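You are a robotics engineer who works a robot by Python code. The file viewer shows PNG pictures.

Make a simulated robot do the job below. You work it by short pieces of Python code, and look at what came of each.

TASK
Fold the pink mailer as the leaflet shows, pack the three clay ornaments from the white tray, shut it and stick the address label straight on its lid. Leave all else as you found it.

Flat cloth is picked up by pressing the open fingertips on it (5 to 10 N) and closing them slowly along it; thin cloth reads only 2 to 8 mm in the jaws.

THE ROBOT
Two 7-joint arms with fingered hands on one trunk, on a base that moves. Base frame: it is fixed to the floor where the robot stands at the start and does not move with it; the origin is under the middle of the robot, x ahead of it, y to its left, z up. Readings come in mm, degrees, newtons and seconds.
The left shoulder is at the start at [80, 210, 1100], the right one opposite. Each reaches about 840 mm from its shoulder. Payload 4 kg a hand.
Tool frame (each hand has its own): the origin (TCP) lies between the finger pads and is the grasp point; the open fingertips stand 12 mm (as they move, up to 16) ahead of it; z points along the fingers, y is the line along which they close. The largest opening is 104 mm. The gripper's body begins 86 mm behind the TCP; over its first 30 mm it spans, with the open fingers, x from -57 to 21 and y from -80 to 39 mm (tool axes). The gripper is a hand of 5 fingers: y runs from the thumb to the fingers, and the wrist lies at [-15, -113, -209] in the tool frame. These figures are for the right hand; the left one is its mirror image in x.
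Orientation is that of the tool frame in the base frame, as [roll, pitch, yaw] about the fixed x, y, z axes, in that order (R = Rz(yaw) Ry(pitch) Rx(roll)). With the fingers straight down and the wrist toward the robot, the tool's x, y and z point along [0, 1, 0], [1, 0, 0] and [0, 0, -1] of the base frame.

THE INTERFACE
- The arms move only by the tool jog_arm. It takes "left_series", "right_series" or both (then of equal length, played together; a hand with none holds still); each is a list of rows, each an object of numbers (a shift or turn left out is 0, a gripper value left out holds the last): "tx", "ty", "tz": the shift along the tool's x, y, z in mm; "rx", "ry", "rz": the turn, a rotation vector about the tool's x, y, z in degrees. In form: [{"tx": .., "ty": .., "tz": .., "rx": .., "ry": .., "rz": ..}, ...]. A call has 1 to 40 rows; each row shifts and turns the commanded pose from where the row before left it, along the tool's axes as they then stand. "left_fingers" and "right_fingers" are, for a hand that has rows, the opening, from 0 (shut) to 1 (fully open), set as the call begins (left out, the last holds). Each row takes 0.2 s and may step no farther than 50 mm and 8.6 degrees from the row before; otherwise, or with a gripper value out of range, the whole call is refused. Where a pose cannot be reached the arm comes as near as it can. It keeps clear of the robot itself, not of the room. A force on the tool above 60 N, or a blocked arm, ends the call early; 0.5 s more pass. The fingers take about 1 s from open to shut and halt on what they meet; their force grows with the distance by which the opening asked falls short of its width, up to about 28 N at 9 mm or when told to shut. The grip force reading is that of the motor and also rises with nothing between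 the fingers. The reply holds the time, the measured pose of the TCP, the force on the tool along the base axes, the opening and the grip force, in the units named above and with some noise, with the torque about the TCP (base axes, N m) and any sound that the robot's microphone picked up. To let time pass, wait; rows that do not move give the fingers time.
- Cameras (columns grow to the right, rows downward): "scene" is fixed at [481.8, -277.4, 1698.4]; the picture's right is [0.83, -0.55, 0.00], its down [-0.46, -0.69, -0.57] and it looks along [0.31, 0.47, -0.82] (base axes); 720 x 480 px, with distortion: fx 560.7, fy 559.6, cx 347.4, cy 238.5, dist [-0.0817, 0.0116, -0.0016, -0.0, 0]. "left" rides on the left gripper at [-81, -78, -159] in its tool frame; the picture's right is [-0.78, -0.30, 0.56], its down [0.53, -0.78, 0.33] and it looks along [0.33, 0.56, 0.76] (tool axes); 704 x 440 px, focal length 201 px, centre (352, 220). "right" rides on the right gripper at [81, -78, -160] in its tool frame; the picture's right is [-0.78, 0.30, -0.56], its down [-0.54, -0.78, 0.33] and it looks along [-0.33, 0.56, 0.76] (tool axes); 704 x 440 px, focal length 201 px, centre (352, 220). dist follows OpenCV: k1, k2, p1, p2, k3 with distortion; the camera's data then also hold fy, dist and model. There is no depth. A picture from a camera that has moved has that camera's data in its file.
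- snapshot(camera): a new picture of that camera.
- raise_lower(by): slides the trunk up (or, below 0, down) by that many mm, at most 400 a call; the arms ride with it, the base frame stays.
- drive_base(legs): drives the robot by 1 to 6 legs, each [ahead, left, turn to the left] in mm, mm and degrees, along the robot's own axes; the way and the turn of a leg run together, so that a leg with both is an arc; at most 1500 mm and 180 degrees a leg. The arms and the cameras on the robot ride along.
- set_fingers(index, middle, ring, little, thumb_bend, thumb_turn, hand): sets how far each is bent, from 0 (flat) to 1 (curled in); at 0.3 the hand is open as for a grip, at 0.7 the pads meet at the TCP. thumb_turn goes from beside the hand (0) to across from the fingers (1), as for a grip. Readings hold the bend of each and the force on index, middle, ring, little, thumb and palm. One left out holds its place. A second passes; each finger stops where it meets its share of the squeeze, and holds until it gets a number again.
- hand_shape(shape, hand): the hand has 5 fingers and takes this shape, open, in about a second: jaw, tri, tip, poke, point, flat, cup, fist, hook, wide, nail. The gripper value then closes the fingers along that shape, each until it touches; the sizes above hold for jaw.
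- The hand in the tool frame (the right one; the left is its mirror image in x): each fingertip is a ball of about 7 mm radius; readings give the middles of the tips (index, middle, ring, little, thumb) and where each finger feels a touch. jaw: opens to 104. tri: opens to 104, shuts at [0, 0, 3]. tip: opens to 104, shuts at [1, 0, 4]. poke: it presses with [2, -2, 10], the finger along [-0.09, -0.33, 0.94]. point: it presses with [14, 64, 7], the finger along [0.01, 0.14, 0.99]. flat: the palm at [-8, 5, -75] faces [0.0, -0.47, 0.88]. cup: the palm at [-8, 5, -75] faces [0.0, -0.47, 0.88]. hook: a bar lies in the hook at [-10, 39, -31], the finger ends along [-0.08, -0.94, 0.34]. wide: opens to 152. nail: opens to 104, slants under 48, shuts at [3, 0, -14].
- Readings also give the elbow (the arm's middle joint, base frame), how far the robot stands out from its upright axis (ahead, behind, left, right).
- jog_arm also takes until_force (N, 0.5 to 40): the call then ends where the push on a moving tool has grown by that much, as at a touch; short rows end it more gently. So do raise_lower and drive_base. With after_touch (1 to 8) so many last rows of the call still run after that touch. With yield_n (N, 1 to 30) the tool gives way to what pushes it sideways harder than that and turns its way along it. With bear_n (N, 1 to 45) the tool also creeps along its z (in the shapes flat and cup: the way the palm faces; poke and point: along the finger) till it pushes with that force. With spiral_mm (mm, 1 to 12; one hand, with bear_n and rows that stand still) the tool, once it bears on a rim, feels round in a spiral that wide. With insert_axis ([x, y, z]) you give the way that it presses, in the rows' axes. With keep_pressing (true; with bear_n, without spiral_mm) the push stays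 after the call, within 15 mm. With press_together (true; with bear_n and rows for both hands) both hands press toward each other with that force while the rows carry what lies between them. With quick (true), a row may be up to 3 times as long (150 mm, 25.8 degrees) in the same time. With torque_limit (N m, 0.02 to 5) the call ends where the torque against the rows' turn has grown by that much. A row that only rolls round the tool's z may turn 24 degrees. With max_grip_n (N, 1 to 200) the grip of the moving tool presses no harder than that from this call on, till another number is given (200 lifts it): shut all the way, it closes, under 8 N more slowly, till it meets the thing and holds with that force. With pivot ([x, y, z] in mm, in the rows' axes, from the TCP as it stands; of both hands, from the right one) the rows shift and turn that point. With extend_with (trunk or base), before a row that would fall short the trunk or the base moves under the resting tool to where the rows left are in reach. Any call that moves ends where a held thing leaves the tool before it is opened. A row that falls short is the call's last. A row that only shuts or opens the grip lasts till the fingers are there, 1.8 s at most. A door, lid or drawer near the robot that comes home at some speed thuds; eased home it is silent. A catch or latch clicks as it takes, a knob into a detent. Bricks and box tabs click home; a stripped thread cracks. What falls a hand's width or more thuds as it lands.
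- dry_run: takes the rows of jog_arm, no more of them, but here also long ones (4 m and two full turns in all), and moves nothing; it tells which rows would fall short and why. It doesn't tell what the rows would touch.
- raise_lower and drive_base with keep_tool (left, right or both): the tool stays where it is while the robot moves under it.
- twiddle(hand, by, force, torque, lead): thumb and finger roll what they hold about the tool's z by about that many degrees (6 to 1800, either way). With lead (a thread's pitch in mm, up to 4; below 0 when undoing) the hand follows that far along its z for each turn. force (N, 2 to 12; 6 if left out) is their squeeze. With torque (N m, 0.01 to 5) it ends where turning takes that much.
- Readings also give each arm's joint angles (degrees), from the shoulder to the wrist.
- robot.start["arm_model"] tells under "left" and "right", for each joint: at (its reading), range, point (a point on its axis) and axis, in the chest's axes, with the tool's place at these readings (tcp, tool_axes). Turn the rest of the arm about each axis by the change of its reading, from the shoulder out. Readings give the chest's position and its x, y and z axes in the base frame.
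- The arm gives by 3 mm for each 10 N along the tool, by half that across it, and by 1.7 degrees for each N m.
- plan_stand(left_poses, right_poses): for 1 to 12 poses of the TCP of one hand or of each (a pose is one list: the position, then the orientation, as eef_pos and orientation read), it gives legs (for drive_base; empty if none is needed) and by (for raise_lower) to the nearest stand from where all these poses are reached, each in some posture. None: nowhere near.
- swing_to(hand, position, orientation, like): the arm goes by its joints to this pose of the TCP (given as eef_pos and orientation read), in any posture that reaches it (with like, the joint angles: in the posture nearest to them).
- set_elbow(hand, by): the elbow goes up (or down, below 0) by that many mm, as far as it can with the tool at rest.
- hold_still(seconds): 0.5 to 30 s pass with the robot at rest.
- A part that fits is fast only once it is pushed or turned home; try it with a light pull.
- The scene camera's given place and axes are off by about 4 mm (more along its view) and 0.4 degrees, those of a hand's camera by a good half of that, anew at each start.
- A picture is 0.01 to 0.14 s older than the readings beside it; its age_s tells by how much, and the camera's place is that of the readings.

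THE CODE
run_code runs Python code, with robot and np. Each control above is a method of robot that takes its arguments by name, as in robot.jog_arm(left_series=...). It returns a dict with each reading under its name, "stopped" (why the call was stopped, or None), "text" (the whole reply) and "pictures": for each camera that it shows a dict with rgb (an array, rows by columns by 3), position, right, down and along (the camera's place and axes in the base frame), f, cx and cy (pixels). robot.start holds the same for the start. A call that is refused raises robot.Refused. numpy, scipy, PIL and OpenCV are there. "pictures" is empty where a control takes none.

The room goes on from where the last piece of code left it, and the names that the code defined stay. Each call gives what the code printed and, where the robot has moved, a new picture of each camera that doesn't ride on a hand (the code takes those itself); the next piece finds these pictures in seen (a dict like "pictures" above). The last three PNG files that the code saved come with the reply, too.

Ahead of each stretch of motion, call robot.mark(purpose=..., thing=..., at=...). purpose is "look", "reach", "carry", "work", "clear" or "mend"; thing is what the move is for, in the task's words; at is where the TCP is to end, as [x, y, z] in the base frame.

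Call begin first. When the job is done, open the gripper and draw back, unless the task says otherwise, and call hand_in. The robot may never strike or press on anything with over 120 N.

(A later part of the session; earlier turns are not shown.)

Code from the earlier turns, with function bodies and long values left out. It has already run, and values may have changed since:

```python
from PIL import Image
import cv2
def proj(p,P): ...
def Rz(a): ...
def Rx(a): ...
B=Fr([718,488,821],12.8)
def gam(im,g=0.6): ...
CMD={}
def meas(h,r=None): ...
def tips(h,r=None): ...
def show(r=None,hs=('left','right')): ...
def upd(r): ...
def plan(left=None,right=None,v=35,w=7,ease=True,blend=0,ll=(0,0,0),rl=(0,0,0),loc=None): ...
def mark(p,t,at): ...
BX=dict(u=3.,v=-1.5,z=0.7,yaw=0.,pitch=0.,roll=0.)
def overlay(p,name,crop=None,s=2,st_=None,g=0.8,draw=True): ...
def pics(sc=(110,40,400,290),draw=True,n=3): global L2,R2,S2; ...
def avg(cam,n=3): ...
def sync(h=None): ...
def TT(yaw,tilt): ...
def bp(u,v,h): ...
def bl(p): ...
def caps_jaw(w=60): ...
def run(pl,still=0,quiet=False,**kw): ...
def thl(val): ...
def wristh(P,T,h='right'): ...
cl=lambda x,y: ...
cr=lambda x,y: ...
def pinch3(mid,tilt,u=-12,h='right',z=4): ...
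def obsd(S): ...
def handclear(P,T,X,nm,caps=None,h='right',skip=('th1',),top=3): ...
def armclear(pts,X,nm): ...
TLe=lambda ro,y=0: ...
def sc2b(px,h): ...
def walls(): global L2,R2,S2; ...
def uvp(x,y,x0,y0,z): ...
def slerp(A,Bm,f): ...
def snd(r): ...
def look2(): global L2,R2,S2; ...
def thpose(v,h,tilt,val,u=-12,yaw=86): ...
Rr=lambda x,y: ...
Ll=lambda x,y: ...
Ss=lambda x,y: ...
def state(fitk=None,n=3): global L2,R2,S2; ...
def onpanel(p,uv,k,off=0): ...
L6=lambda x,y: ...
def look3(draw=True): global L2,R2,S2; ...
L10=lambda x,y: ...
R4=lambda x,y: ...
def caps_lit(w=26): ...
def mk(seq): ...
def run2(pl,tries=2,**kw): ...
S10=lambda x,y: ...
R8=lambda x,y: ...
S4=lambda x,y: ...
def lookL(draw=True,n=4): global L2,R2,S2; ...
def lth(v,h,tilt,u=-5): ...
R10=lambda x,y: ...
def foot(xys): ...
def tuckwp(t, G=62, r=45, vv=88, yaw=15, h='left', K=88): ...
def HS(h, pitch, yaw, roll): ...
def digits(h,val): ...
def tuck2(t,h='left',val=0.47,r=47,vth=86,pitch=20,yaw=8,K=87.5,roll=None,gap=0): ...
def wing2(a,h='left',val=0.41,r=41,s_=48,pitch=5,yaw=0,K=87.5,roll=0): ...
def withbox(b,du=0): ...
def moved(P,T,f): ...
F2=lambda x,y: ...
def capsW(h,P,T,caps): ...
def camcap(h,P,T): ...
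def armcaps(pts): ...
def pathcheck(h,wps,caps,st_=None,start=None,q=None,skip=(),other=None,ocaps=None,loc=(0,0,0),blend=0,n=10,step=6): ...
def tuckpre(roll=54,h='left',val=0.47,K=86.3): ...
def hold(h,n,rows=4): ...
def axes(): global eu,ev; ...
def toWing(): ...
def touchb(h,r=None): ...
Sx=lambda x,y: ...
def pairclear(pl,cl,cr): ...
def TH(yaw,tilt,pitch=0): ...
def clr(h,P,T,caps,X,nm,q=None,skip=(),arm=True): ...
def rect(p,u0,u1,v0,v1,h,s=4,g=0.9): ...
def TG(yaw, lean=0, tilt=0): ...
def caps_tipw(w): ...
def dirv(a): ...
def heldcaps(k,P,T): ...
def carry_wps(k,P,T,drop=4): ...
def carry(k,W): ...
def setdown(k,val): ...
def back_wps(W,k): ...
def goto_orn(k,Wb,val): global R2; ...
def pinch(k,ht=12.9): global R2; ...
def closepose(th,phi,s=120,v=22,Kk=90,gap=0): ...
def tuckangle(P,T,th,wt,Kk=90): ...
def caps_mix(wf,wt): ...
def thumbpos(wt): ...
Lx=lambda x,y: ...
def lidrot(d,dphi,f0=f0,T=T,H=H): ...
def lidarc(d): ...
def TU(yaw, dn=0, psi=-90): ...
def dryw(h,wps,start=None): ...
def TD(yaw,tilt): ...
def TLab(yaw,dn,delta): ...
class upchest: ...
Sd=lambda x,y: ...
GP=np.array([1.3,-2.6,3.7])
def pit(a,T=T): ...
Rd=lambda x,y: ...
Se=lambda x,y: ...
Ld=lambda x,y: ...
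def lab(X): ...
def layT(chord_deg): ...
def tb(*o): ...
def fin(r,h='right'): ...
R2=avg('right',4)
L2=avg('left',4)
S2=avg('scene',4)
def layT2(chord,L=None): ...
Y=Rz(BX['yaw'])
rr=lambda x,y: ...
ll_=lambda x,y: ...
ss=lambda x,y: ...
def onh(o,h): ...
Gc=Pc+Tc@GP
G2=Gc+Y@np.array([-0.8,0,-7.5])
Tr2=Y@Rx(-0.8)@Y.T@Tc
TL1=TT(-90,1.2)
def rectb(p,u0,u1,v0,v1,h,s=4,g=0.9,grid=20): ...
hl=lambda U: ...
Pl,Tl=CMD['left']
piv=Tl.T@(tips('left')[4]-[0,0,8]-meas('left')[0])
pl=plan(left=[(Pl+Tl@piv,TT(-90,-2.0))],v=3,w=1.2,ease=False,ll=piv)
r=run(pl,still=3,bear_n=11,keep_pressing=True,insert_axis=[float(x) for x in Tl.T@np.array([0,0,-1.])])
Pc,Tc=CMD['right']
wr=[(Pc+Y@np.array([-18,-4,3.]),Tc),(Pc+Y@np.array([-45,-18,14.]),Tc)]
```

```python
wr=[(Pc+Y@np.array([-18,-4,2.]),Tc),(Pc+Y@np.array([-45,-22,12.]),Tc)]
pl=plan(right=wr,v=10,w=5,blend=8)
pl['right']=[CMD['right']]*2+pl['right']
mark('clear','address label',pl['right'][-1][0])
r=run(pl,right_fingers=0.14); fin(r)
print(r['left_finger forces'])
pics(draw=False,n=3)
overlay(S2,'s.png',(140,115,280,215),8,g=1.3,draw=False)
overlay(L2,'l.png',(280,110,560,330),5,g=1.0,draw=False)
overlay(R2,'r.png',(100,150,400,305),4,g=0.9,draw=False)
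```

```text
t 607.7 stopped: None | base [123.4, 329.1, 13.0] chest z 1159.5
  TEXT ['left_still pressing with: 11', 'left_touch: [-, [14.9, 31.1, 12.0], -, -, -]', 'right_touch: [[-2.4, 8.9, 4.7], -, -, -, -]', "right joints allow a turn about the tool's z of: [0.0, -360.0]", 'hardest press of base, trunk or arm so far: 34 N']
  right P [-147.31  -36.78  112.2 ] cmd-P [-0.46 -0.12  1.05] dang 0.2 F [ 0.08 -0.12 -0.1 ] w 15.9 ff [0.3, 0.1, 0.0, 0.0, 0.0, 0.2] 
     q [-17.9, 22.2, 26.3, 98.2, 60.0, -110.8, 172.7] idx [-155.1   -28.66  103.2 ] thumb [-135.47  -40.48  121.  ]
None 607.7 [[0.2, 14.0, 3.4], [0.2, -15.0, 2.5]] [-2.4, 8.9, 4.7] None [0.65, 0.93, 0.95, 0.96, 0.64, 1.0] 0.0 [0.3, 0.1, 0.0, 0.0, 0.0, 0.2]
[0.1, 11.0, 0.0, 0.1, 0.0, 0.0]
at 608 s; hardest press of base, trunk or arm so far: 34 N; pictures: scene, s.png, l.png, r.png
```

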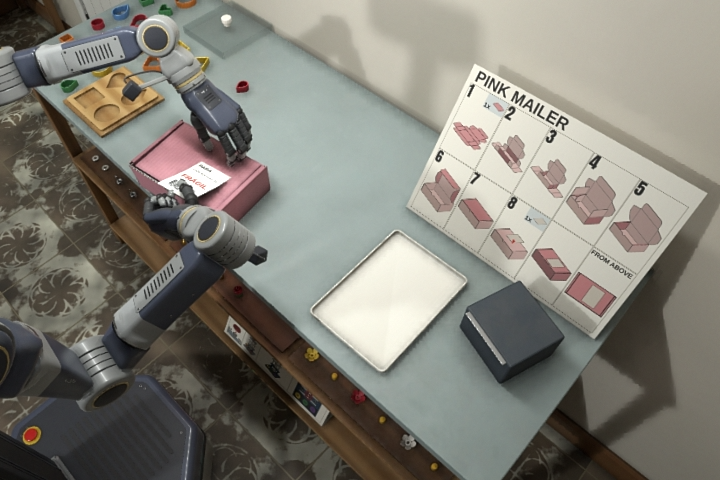

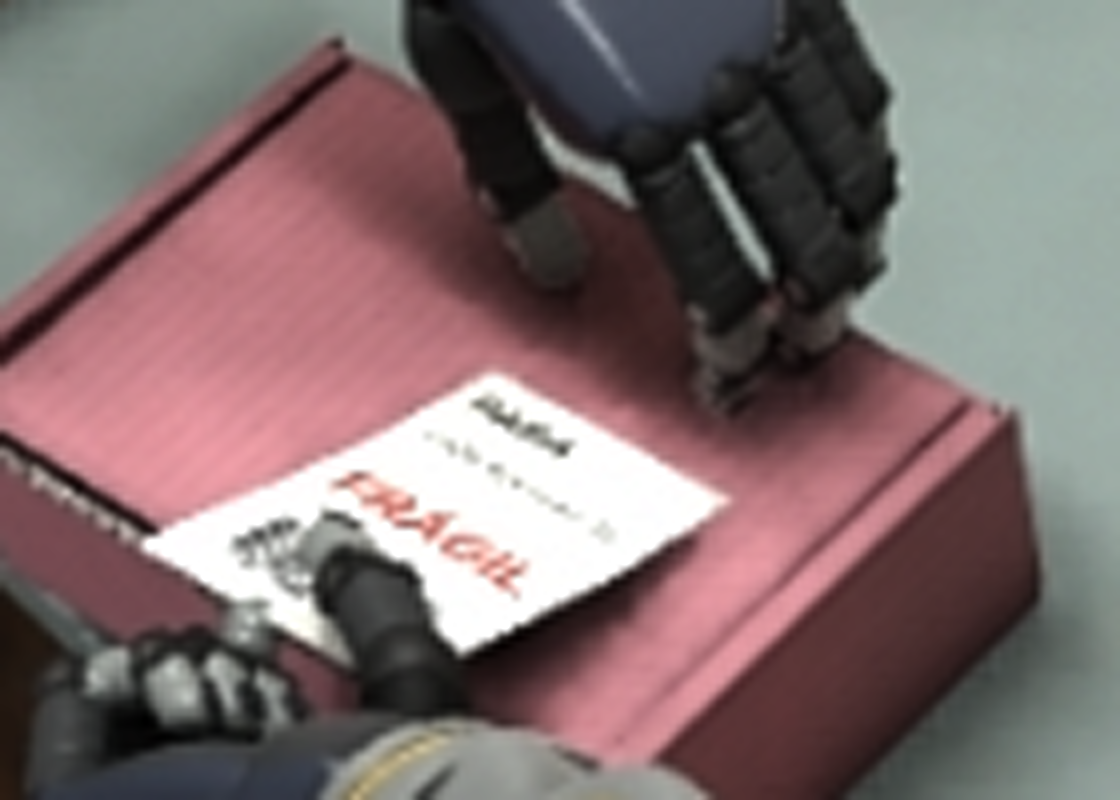

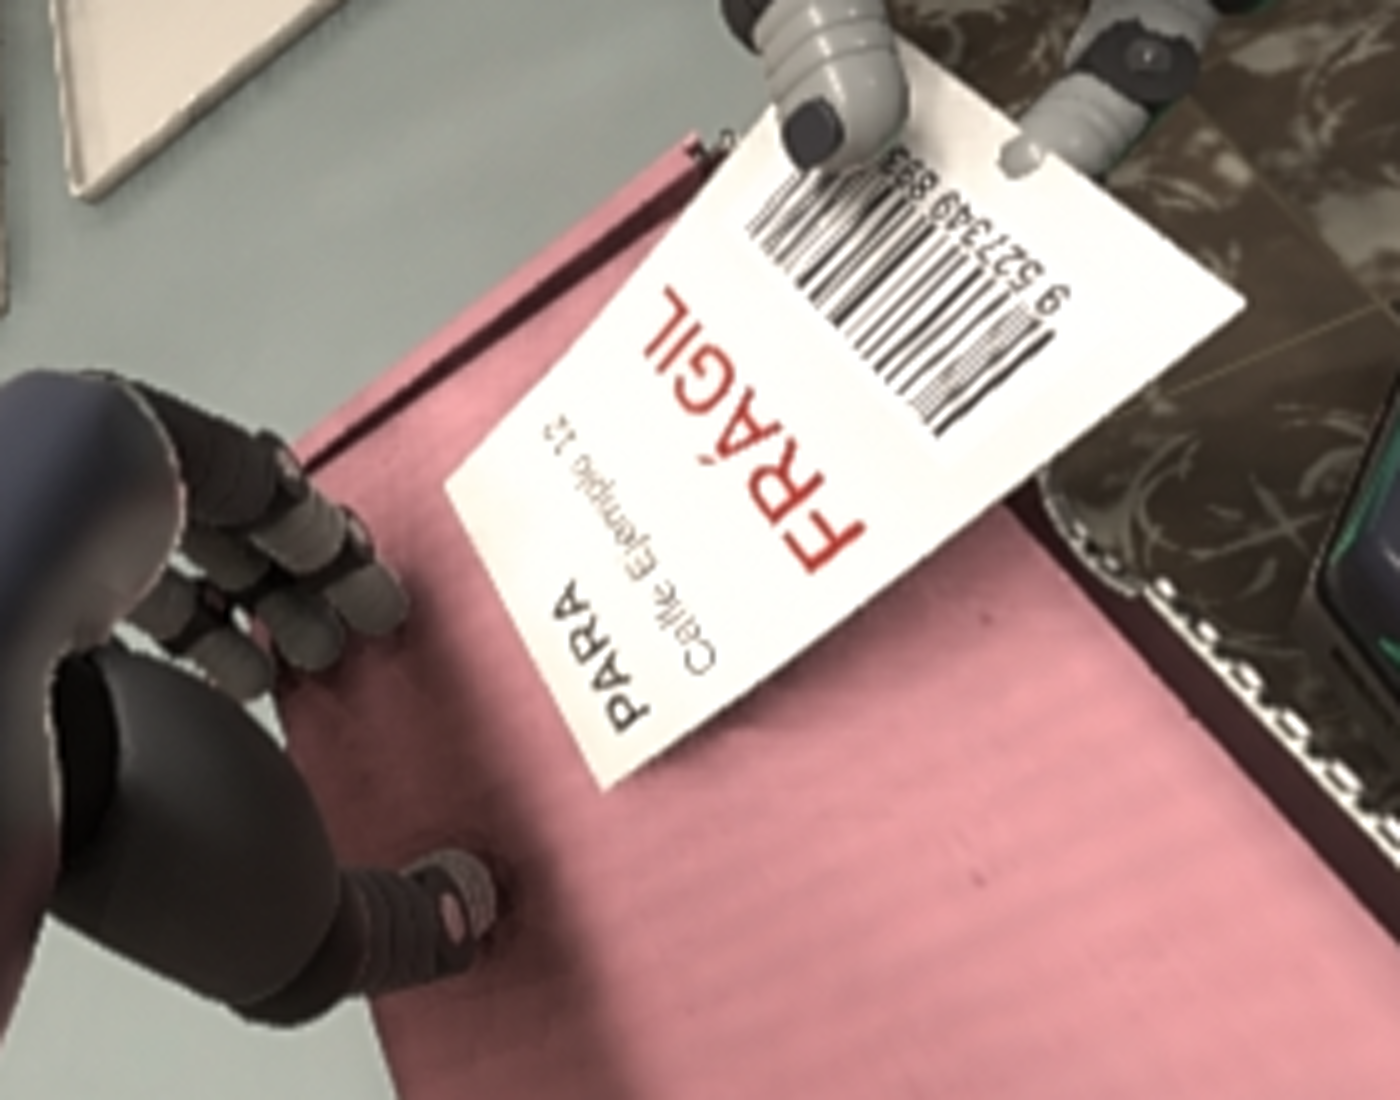

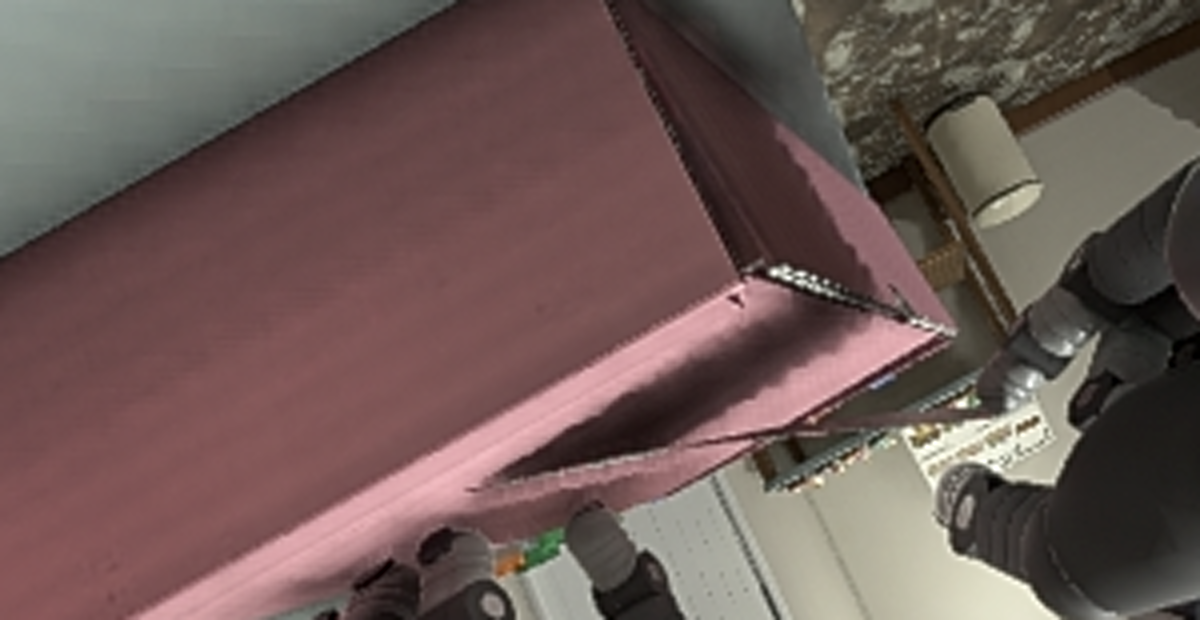

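```python
print(r['text'][-900:])
rr=lambda x,y:(R2,uvp(x,y,100,150,4)); ll_=lambda x,y:(L2,uvp(x,y,280,110,5)); ss=lambda x,y:(S2,uvp(x,y,140,115,8))
P,T=meas('right')
pts_={}
for k,o in {'FR':(rr(468,490),ss(732,498),ll_(443,485)),'FL':(ss(490,372),ll_(607,795)),'NL':(ll_(1248,300),ss(138,545))}.items():
    X,e=tb(*o); pts_[k]=X; print(k,X.round(1),bl(X).round(1),e)
print('tips',bl(tips('right')), 'touch', bl(P+T@np.array(r['right_touch'][0])))
overlay(R2,'r.png',(280,210,380,290),12,g=0.8,draw=False)
overlay(L2,'l.png',(420,90,540,180),11,g=1.3,draw=False)
```

```text
orientation: [-97.9, 51.9, -26.0]
right_wrist_force: [0.1, -0.1, -0.1]
right_ft_torque: [0.01, 0.02, -0.01]
right_width: 15.9
right_finger_force: 0.0
right_shape: tip
right_bend: [0.65, 0.93, 0.95, 0.96, 0.64, 1.0]
right_finger forces: [0.3, 0.1, 0.0, 0.0, 0.0, 0.2]
right_fingertips: [[0.2, 14.0, 3.4], [-9.3, -3.1, -47.7], [-24.1, -7.7, -54.9], [-36.3, -7.6, -61.5], [0.2, -15.0, 2.5]]
right_touch: [[-2.4, 8.9, 4.7], -, -, -, -]
right_joint angles: [-17.9, 22.2, 26.3, 98.2, 60.0, -110.8, 172.7]
right_elbow: [332.0, 199.8, 877.6]
right joints allow a turn about the tool's z of: [0.0, -360.0]
trunk travel left (down, up): [-535.0, 305.0]
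robot x, y, heading: [123.4, 329.1, 13.0]
stands out: [653.0, 270.0, 390.0, 291.0]
chest position: [129.5, 329.7, 1159.5]
chest axes: [[0.9744, 0.2249, -0.0014], [-0.2249, 0.9744, 0.0], [0.0014, 0.0003, 1.0]]
hardest press of base, trunk or arm so far: 34 N
FR [-43.8 -51.3  69.7] [ 12.9 -75.1  69.7] [np.float64(0.9), np.float64(1.2), np.float64(0.4)]
FL [-57.4  23.8  68.6] [10.3  1.1 68.6] [np.float64(0.2), np.float64(0.2)]
NL [-162.     4.8  108.3] [-95.9  -2.7 108.3] [np.float64(0.3), np.float64(0.3)]
tips [[ -93.96  -36.77  103.2 ]
 [-120.45  -79.16  125.46]
 [-128.46  -80.09  140.53]
 [-137.95  -79.51  150.63]
 [ -76.24  -51.28  121.  ]] touch [-90.99 -37.05 108.25]
at 608 s; hardest press of base, trunk or arm so far: 34 N; pictures: r.png, l.png
```

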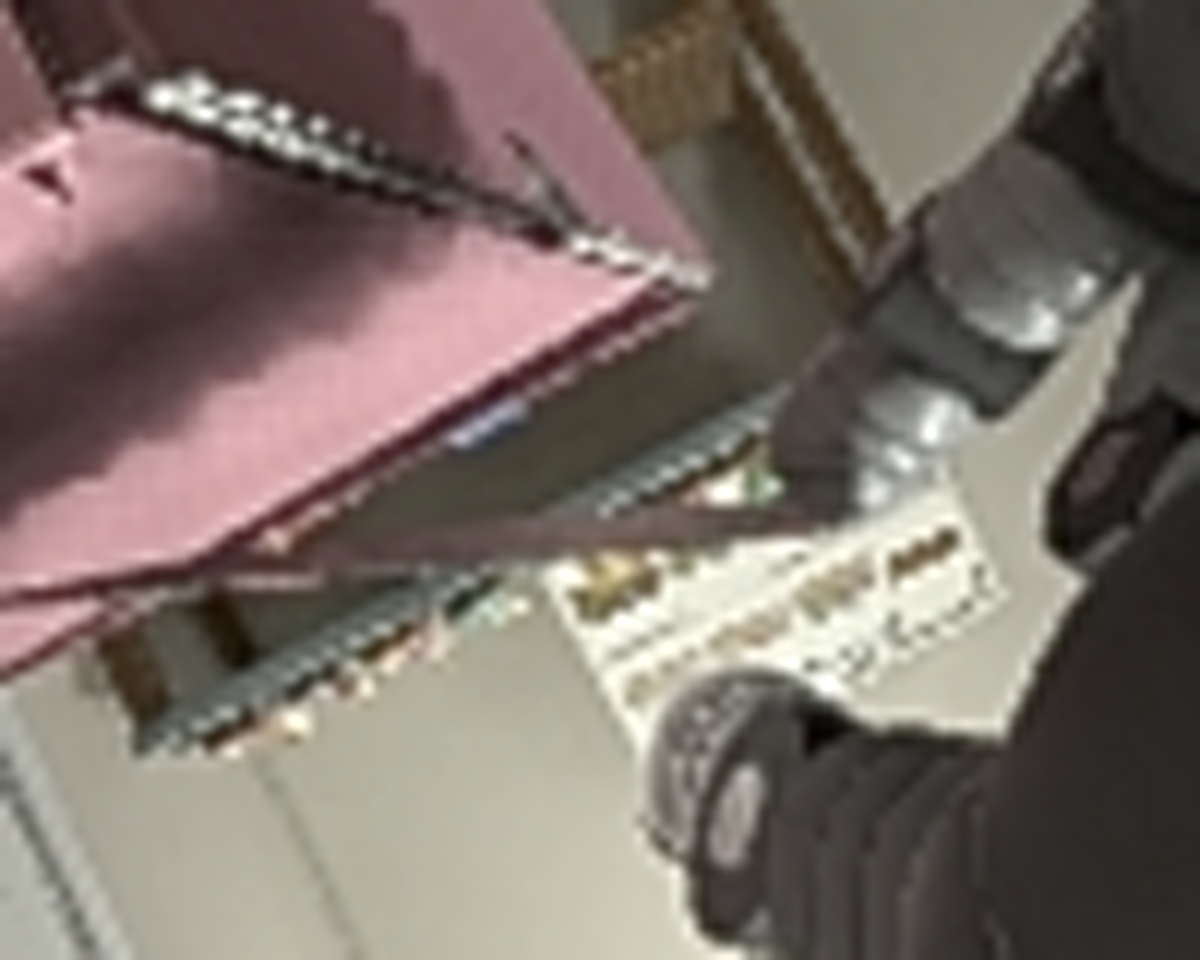

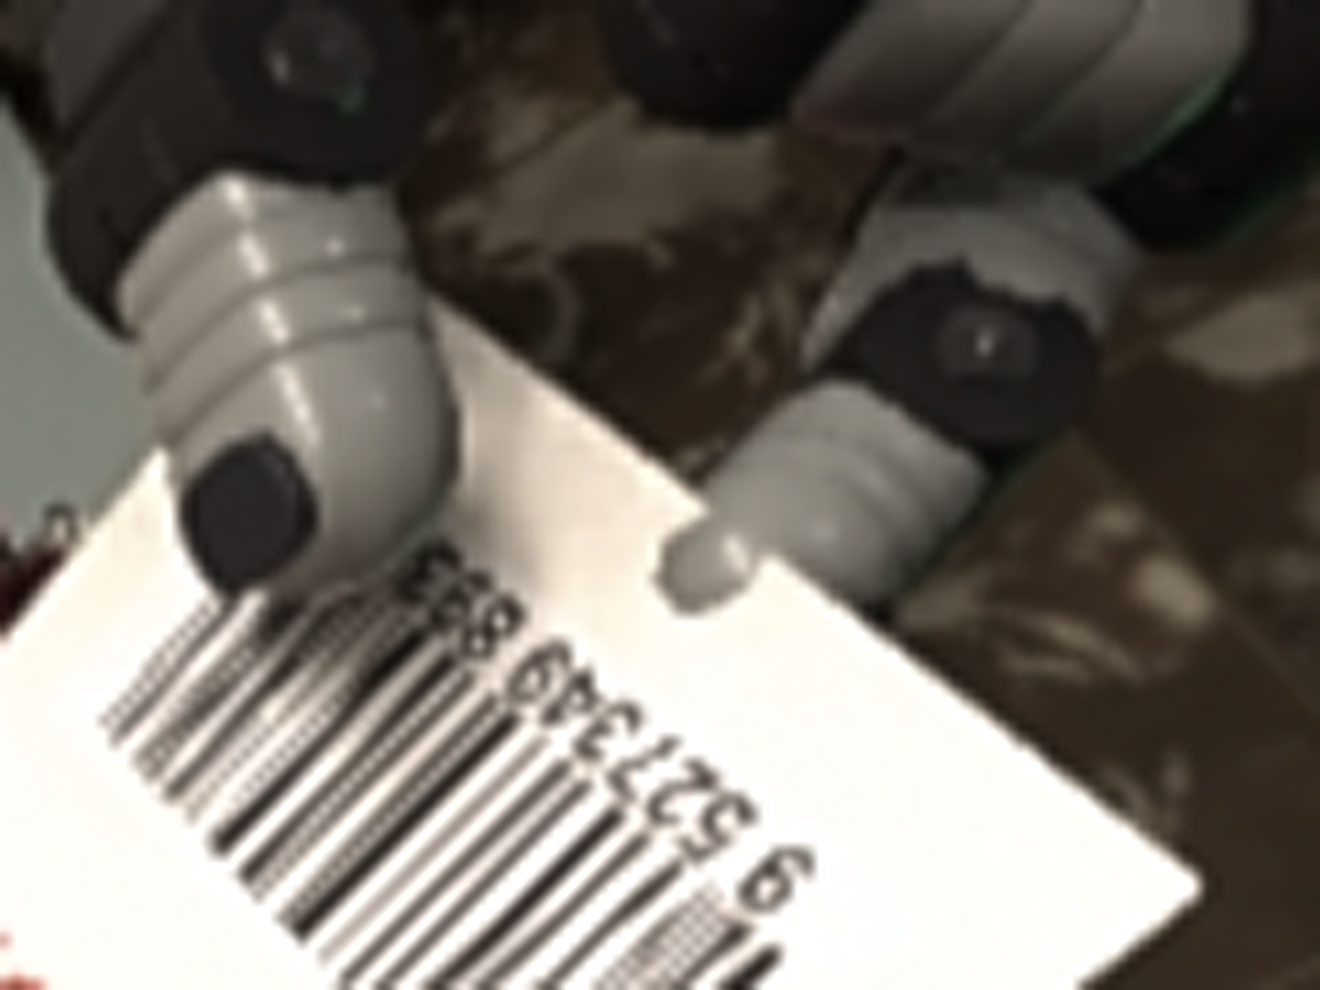

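```python
A=[];W=[];Lf=[];Tc_=[];Wl=[]
for i in range(25):
    s=robot.snapshot(camera='right')
    if i==0: print([k for k in s.keys()])
    if 'right_finger forces' in s:
        A.append(s['right_finger forces']); W.append(s['right_wrist_force']); Lf.append(s['left_finger forces']); Wl.append(s['left_wrist_force'])
        if s.get('right_touch') and s['right_touch'][0] is not None: Tc_.append(s['right_touch'][0])
print(np.mean(A,0),np.std(A,0)); print(np.mean(W,0),np.std(W,0)); print(np.mean(Lf,0),np.mean(Wl,0)); print(len(Tc_),np.mean(Tc_,0) if Tc_ else None)
print(s['t'], meas('left',s)[0], bl(tips('left',s)), s.get('left_touch'))
print(len(pl['right']))
```

```text
['stopped', 'text', 'taken', 'pictures']
numpy/_core/fromnumeric.py:3860: RuntimeWarning: Mean of empty slice.
  return _methods._mean(a, axis=axis, dtype=dtype,
numpy/_core/_methods.py:144: RuntimeWarning: invalid value encountered in scalar divide
  ret = ret.dtype.type(ret / rcount)
numpy/_core/_methods.py:222: RuntimeWarning: Degrees of freedom <= 0 for slice
  ret = _var(a, axis=axis, dtype=dtype, out=out, ddof=ddof,
numpy/_core/_methods.py:180: RuntimeWarning: invalid value encountered in divide
  arrmean = um.true_divide(arrmean, div, out=arrmean,
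numpy/_core/_methods.py:214: RuntimeWarning: invalid value encountered in scalar divide
  ret = ret.dtype.type(ret / rcount)
nan nan
nan nan
nan nan
0 None
Traceback (most recent call last):
  File "code313", line 9, in <module>
    print(s['t'], meas('left',s)[0], bl(tips('left',s)), s.get('left_touch'))
          ~^^^^^
KeyError: 't'
at 608 s; hardest press of base, trunk or arm so far: 34 N; pictures: none, as the robot has not moved
```

```python
print(len(pl['right']))
A=[]
for i in range(2):
    r=upd(robot.hold_still(seconds=0.5)); A.append(r['right_finger forces']); print(r['t'],r['right_finger forces'],r['right_touch'],r['right_wrist_force'],r['left_finger forces'],r['left_touch'],meas('left')[0])
print(bl(tips('left')))
L3=avg('left',3); overlay(L3,'l.png',(280,90,560,330),5,g=1.0,draw=False)
```

```text
9
608.2 [0.3, 0.1, 0.0, 0.0, 0.0, 0.0] [[-3.0, 8.9, 6.6], None, None, None, None] [-0.1, -0.4, -1.0] [0.0, 10.0, 0.0, 0.0, 0.0, 0.0] [None, [14.5, 29.5, 11.6], None, None, None] [-22.45   2.74  82.5 ]
608.7 [0.3, 0.0, 0.1, 0.0, 0.0, 0.0] [[-3.0, 9.9, 4.8], None, None, None, None] [-0.1, 0.5, -0.2] [0.0, 10.2, 0.0, 0.0, 0.0, 0.1] [None, [13.5, 29.4, 12.5], None, None, None] [-22.39   2.11  82.5 ]
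[[ 35.79 -56.4   78.11]
 [ 52.69 -56.59  77.21]
 [ 68.79 -56.37  81.82]
 [ 84.58 -59.06  93.88]
 [ 42.19   5.25  79.48]]
at 609 s; hardest press of base, trunk or arm so far: 34 N; pictures: scene, l.png
```

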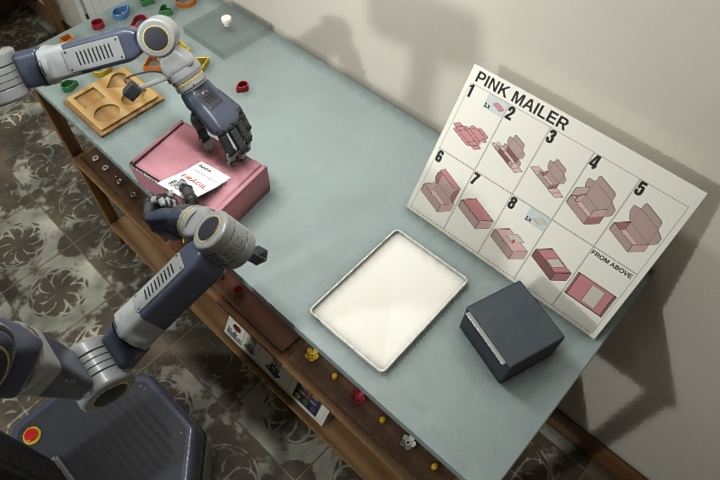

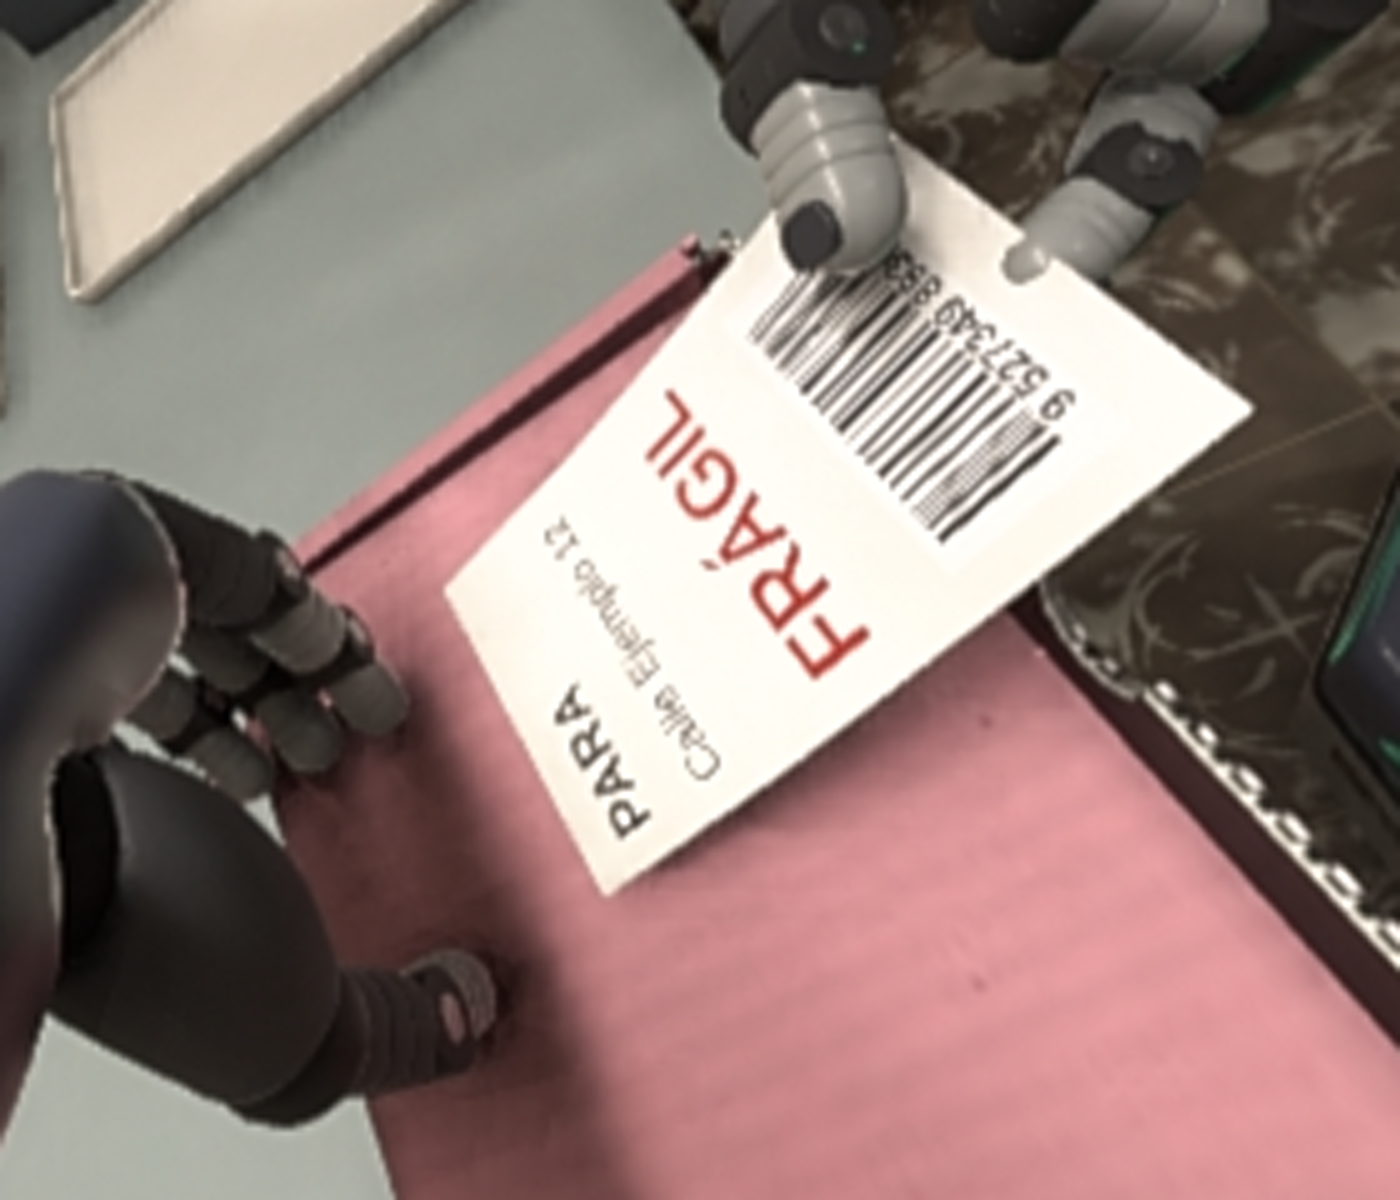

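```python
sync('left'); Pl,Tl=CMD['left']; Pc,Tc=CMD['right']
pl=plan(left=[(bp(46,-22,108),TT(-90,0))],right=[(Pc+Y@np.array([8,2.8,-1.]),Tc)],v=6,w=2)
mark('mend','address label',pl['right'][-1][0])
r=run(pl,still=2); fin(r)
pics(draw=False,n=3)
overlay(S2,'s.png',(140,115,280,215),8,g=1.3,draw=False)
overlay(L2,'l.png',(280,110,560,330),5,g=1.0,draw=False)
overlay(R2,'r.png',(100,150,400,305),4,g=0.9,draw=False)
```

```text
t 610.4 stopped: None | base [123.4, 329.2, 13.0] chest z 1159.7
  TEXT ['right_touch: [[-3.5, 10.2, 5.1], -, -, -, -]', "left joints allow a turn about the tool's z of: [40.0, -180.0]", "right joints allow a turn about the tool's z of: [0.0, -360.0]", 'hardest press of base, trunk or arm so far: 34 N']
  left P [-19.44   6.98 105.1 ] cmd-P [ 0.72 -0.9   2.9 ] dang 0.8 F [ 1.04  0.07 -0.1 ] w 46.4 ff [0.1, 0.1, 0.0, 0.0, 0.0, 0.0] 
     q [17.6, 76.6, -68.3, 54.7, 94.1, -75.6, -50.8] idx [-20.83 -24.58 100.85] thumb [-23.57  37.34 101.97]
  right P [-140.85  -33.63  112.3 ] cmd-P [ 0.59  0.65 -0.05] dang 0.2 F [ 0.24  1.07 -0.6 ] w 14.9 ff [0.4, 0.0, 0.0, 0.0, 0.1, 0.0] 
     q [-18.0, 23.2, 25.9, 96.8, 59.4, -110.2, 172.3] idx [-148.75  -25.03  103.88] thumb [-129.01  -37.33  121.1 ]
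None 610.4 [[-0.5, 13.9, 3.7], [0.2, -15.0, 2.5]] [-3.5, 10.2, 5.1] None [0.64, 0.93, 0.95, 0.96, 0.64, 1.0] 0.1 [0.4, 0.0, 0.0, 0.0, 0.1, 0.0]
at 610 s; hardest press of base, trunk or arm so far: 34 N; pictures: scene, s.png, l.png, r.png
```

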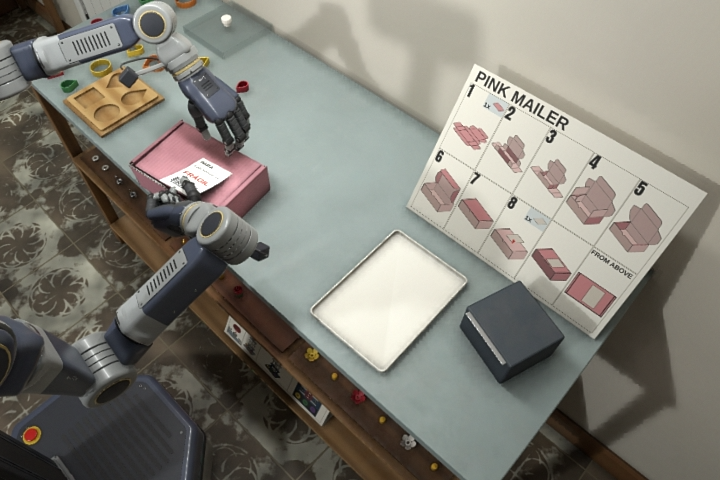

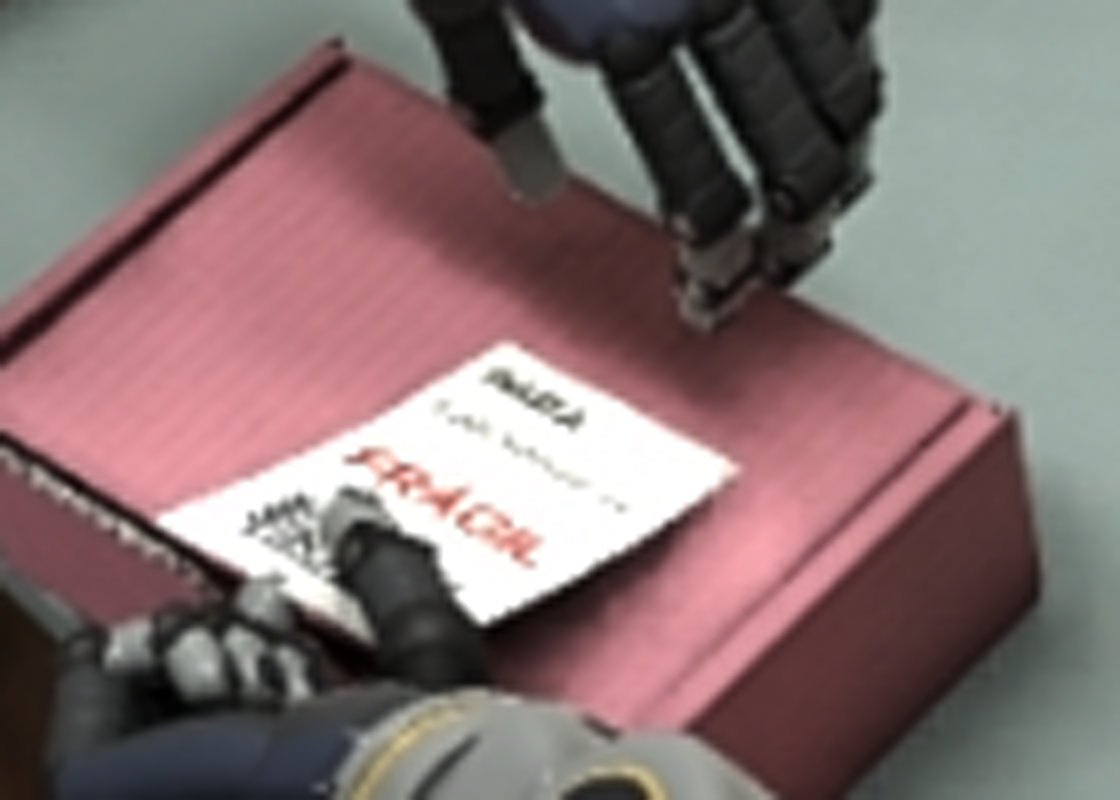

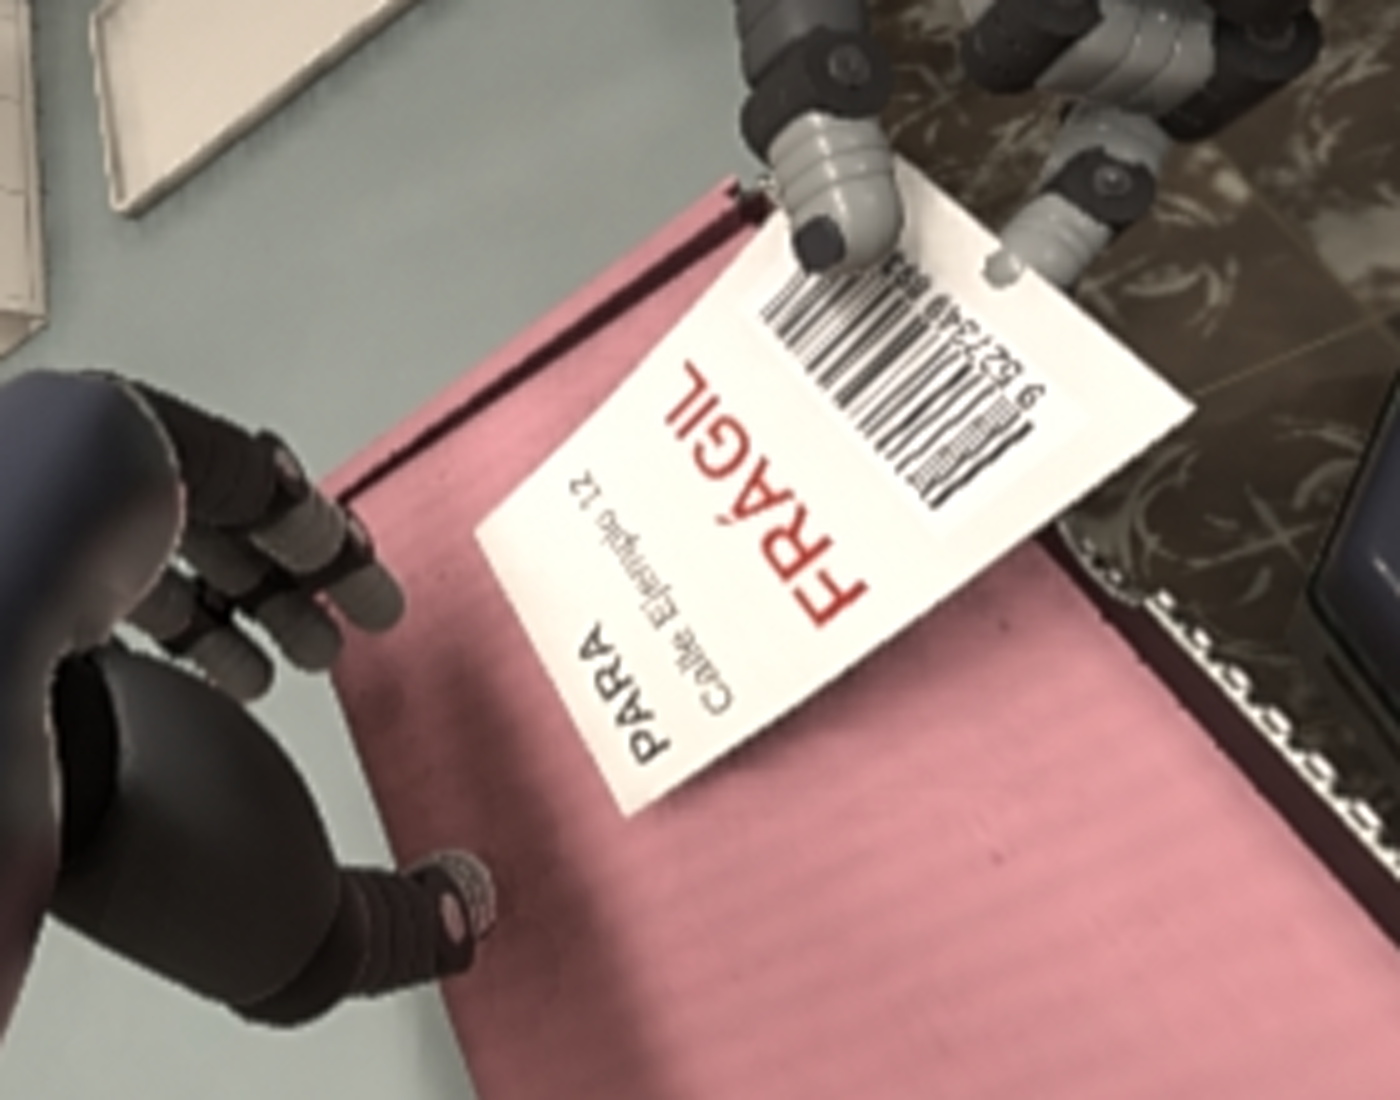

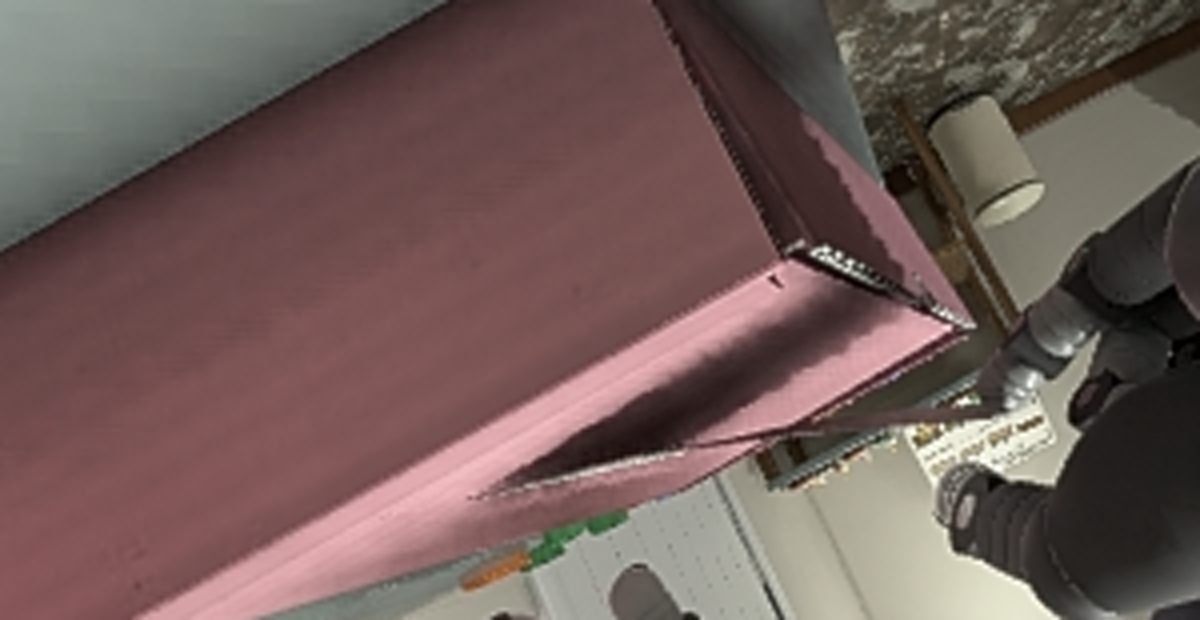

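```python
rr=lambda x,y:(R2,uvp(x,y,100,150,4)); ll_=lambda x,y:(L2,uvp(x,y,280,110,5)); ss=lambda x,y:(S2,uvp(x,y,140,115,8))
pts_={}
for k,o in {'FR':(rr(468,498),ss(742,468),ll_(473,528)),'FL':(ss(505,340),ll_(628,818)),'NL':(ll_(1197,407),ss(153,520))}.items():
    X,e=tb(*o); pts_[k]=X; print(k,X.round(1),bl(X).round(1),e)
print('tips',bl(tips('right'))[0])
Image.fromarray(rectb(L2,-100,90,-125,125,hl,s=5)).save('l.png')
Image.fromarray(rectb(S2,-100,90,-125,125,hl,s=5)).save('s.png')
```

```text
FR [-35.3 -46.9  70.2] [ 22.  -72.   70.2] [np.float64(0.1), np.float64(0.1), np.float64(0.2)]
FL [-48.7  28.5  69.8] [19.6  4.5 69.8] [np.float64(0.2), np.float64(0.2)]
NL [-154.6    9.2  107.4] [-88.    0.6 107.4] [np.float64(0.6), np.float64(0.6)]
tips [-87.16 -34.09 103.88]
Traceback (most recent call last):
  File "code316", line 6, in <module>
    Image.fromarray(rectb(L2,-100,90,-125,125,hl,s=5)).save('l.png')
                    ~~~~~^^^^^^^^^^^^^^^^^^^^^^^^^^^^
  File "code309", line 8, in rectb
    y=int((u1-u)*s); im[y,::6]=(0,0,255); cv2.putText(im,str(u),(10,y+4),0,0.4,(0,0,255),1)
                     ~~^^^^^^^
IndexError: index 950 is out of bounds for axis 0 with size 950
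at 610 s; hardest press of base, trunk or arm so far: 34 N; pictures: none, as the robot has not moved
```

```python
Image.fromarray(rectb(L2,-99,90,-125,125,hl,s=5)).save('l.png')
Image.fromarray(rectb(S2,-99,90,-125,125,hl,s=5)).save('s.png')
```

```text
at 610 s; hardest press of base, trunk or arm so far: 34 N; pictures: l.png, s.png
```

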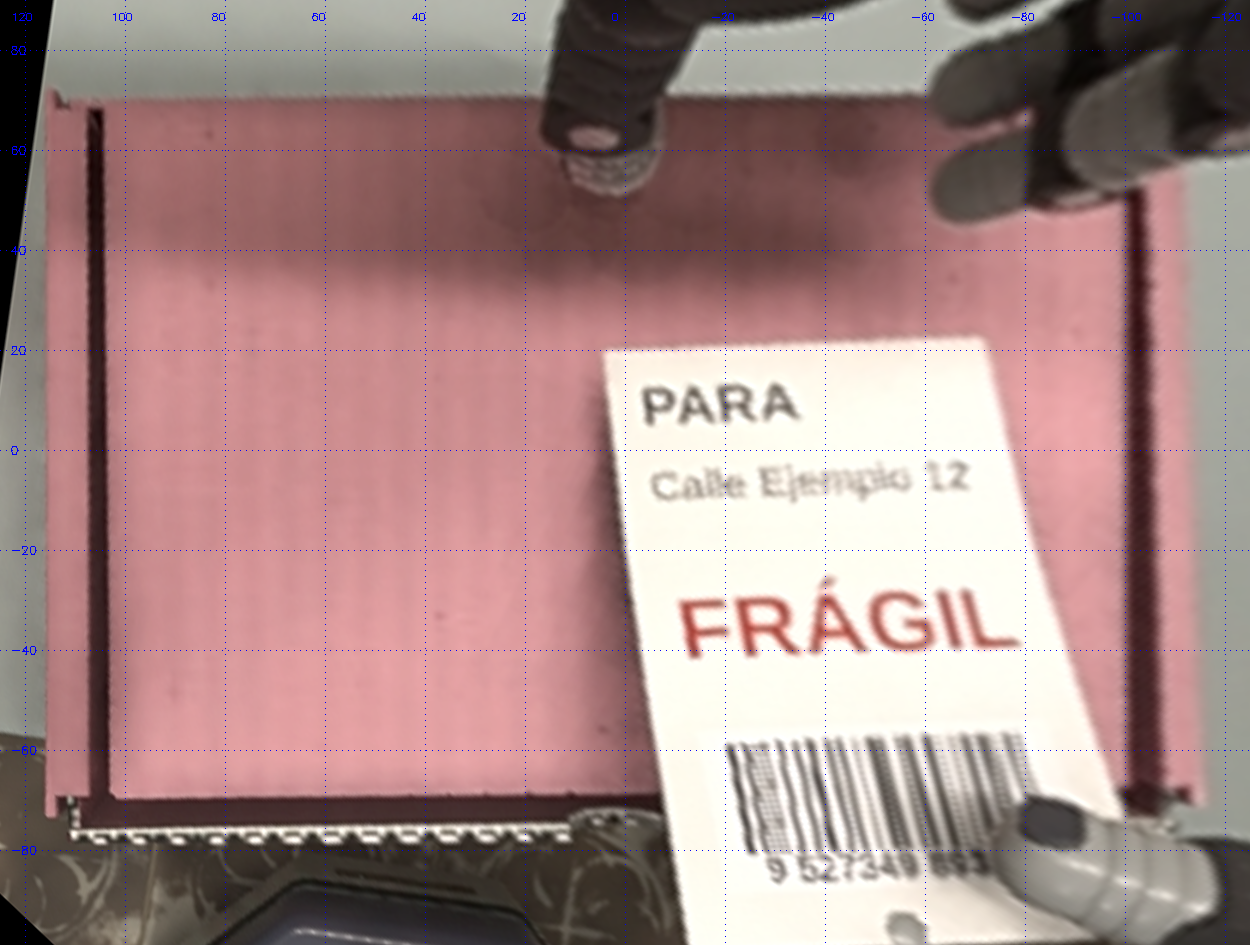

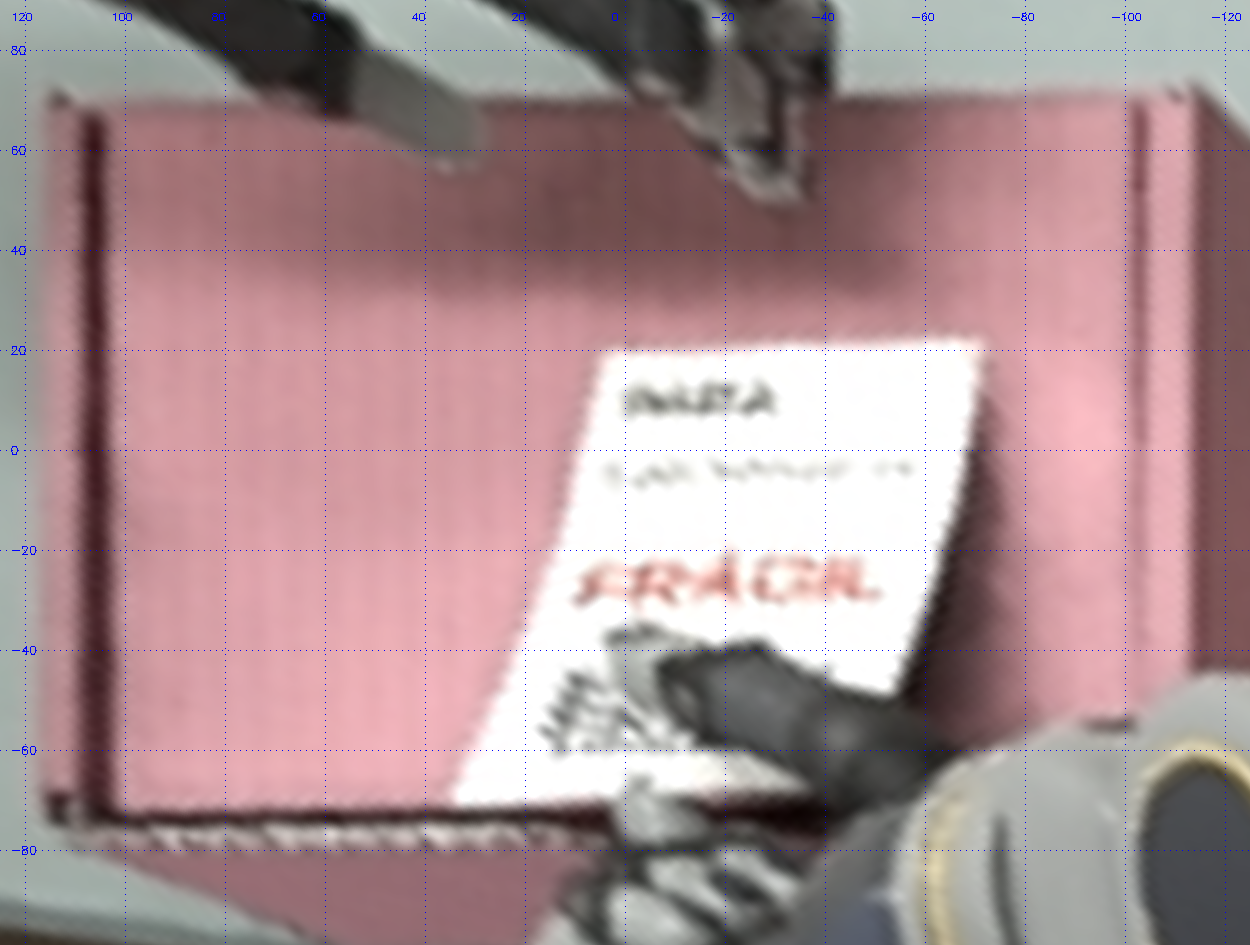

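```python
Pc,Tc=CMD['right']; IX=np.array([-0.2,14,3.5])
I0=Pc+Tc@IX
Tr3=Y@Rz(-1.4)@Y.T@Tc
for dz in (-6,-9,-12):
    w=[(I0+Y@np.array([35,14.5,dz]),Tr3)]
    print(dz); pathcheck('right',w,caps_tipw(14),loc=IX,n=2,step=3,ocaps=caps_jaw(31))
overlay(R2,'r.png',(180,130,440,310),5,g=0.8,draw=False)
```

```text
-6
[-123.  -23.  109.] [ -20.   26.   26.   92.   57. -108.  171.] e0 ix2-F 18
[-108.  -14.  106.] [ -20.   28.   26.   89.   55. -105.  171.] e0 ix2-F 11
-9
[-123.  -23.  107.] [ -20.   26.   26.   92.   57. -107.  171.] e0 ix2-F 16
[-108.  -14.  103.] [ -20.   28.   26.   89.   55. -105.  170.] e0 ix2-F 8
-12
[-123.  -23.  106.] [ -20.   26.   26.   92.   57. -107.  171.] e0 ix2-F 15
[-108.  -14.  100.] [ -20.   27.   26.   89.   55. -105.  170.] e0 ix2-F 5
at 610 s; hardest press of base, trunk or arm so far: 34 N; pictures: r.png
```

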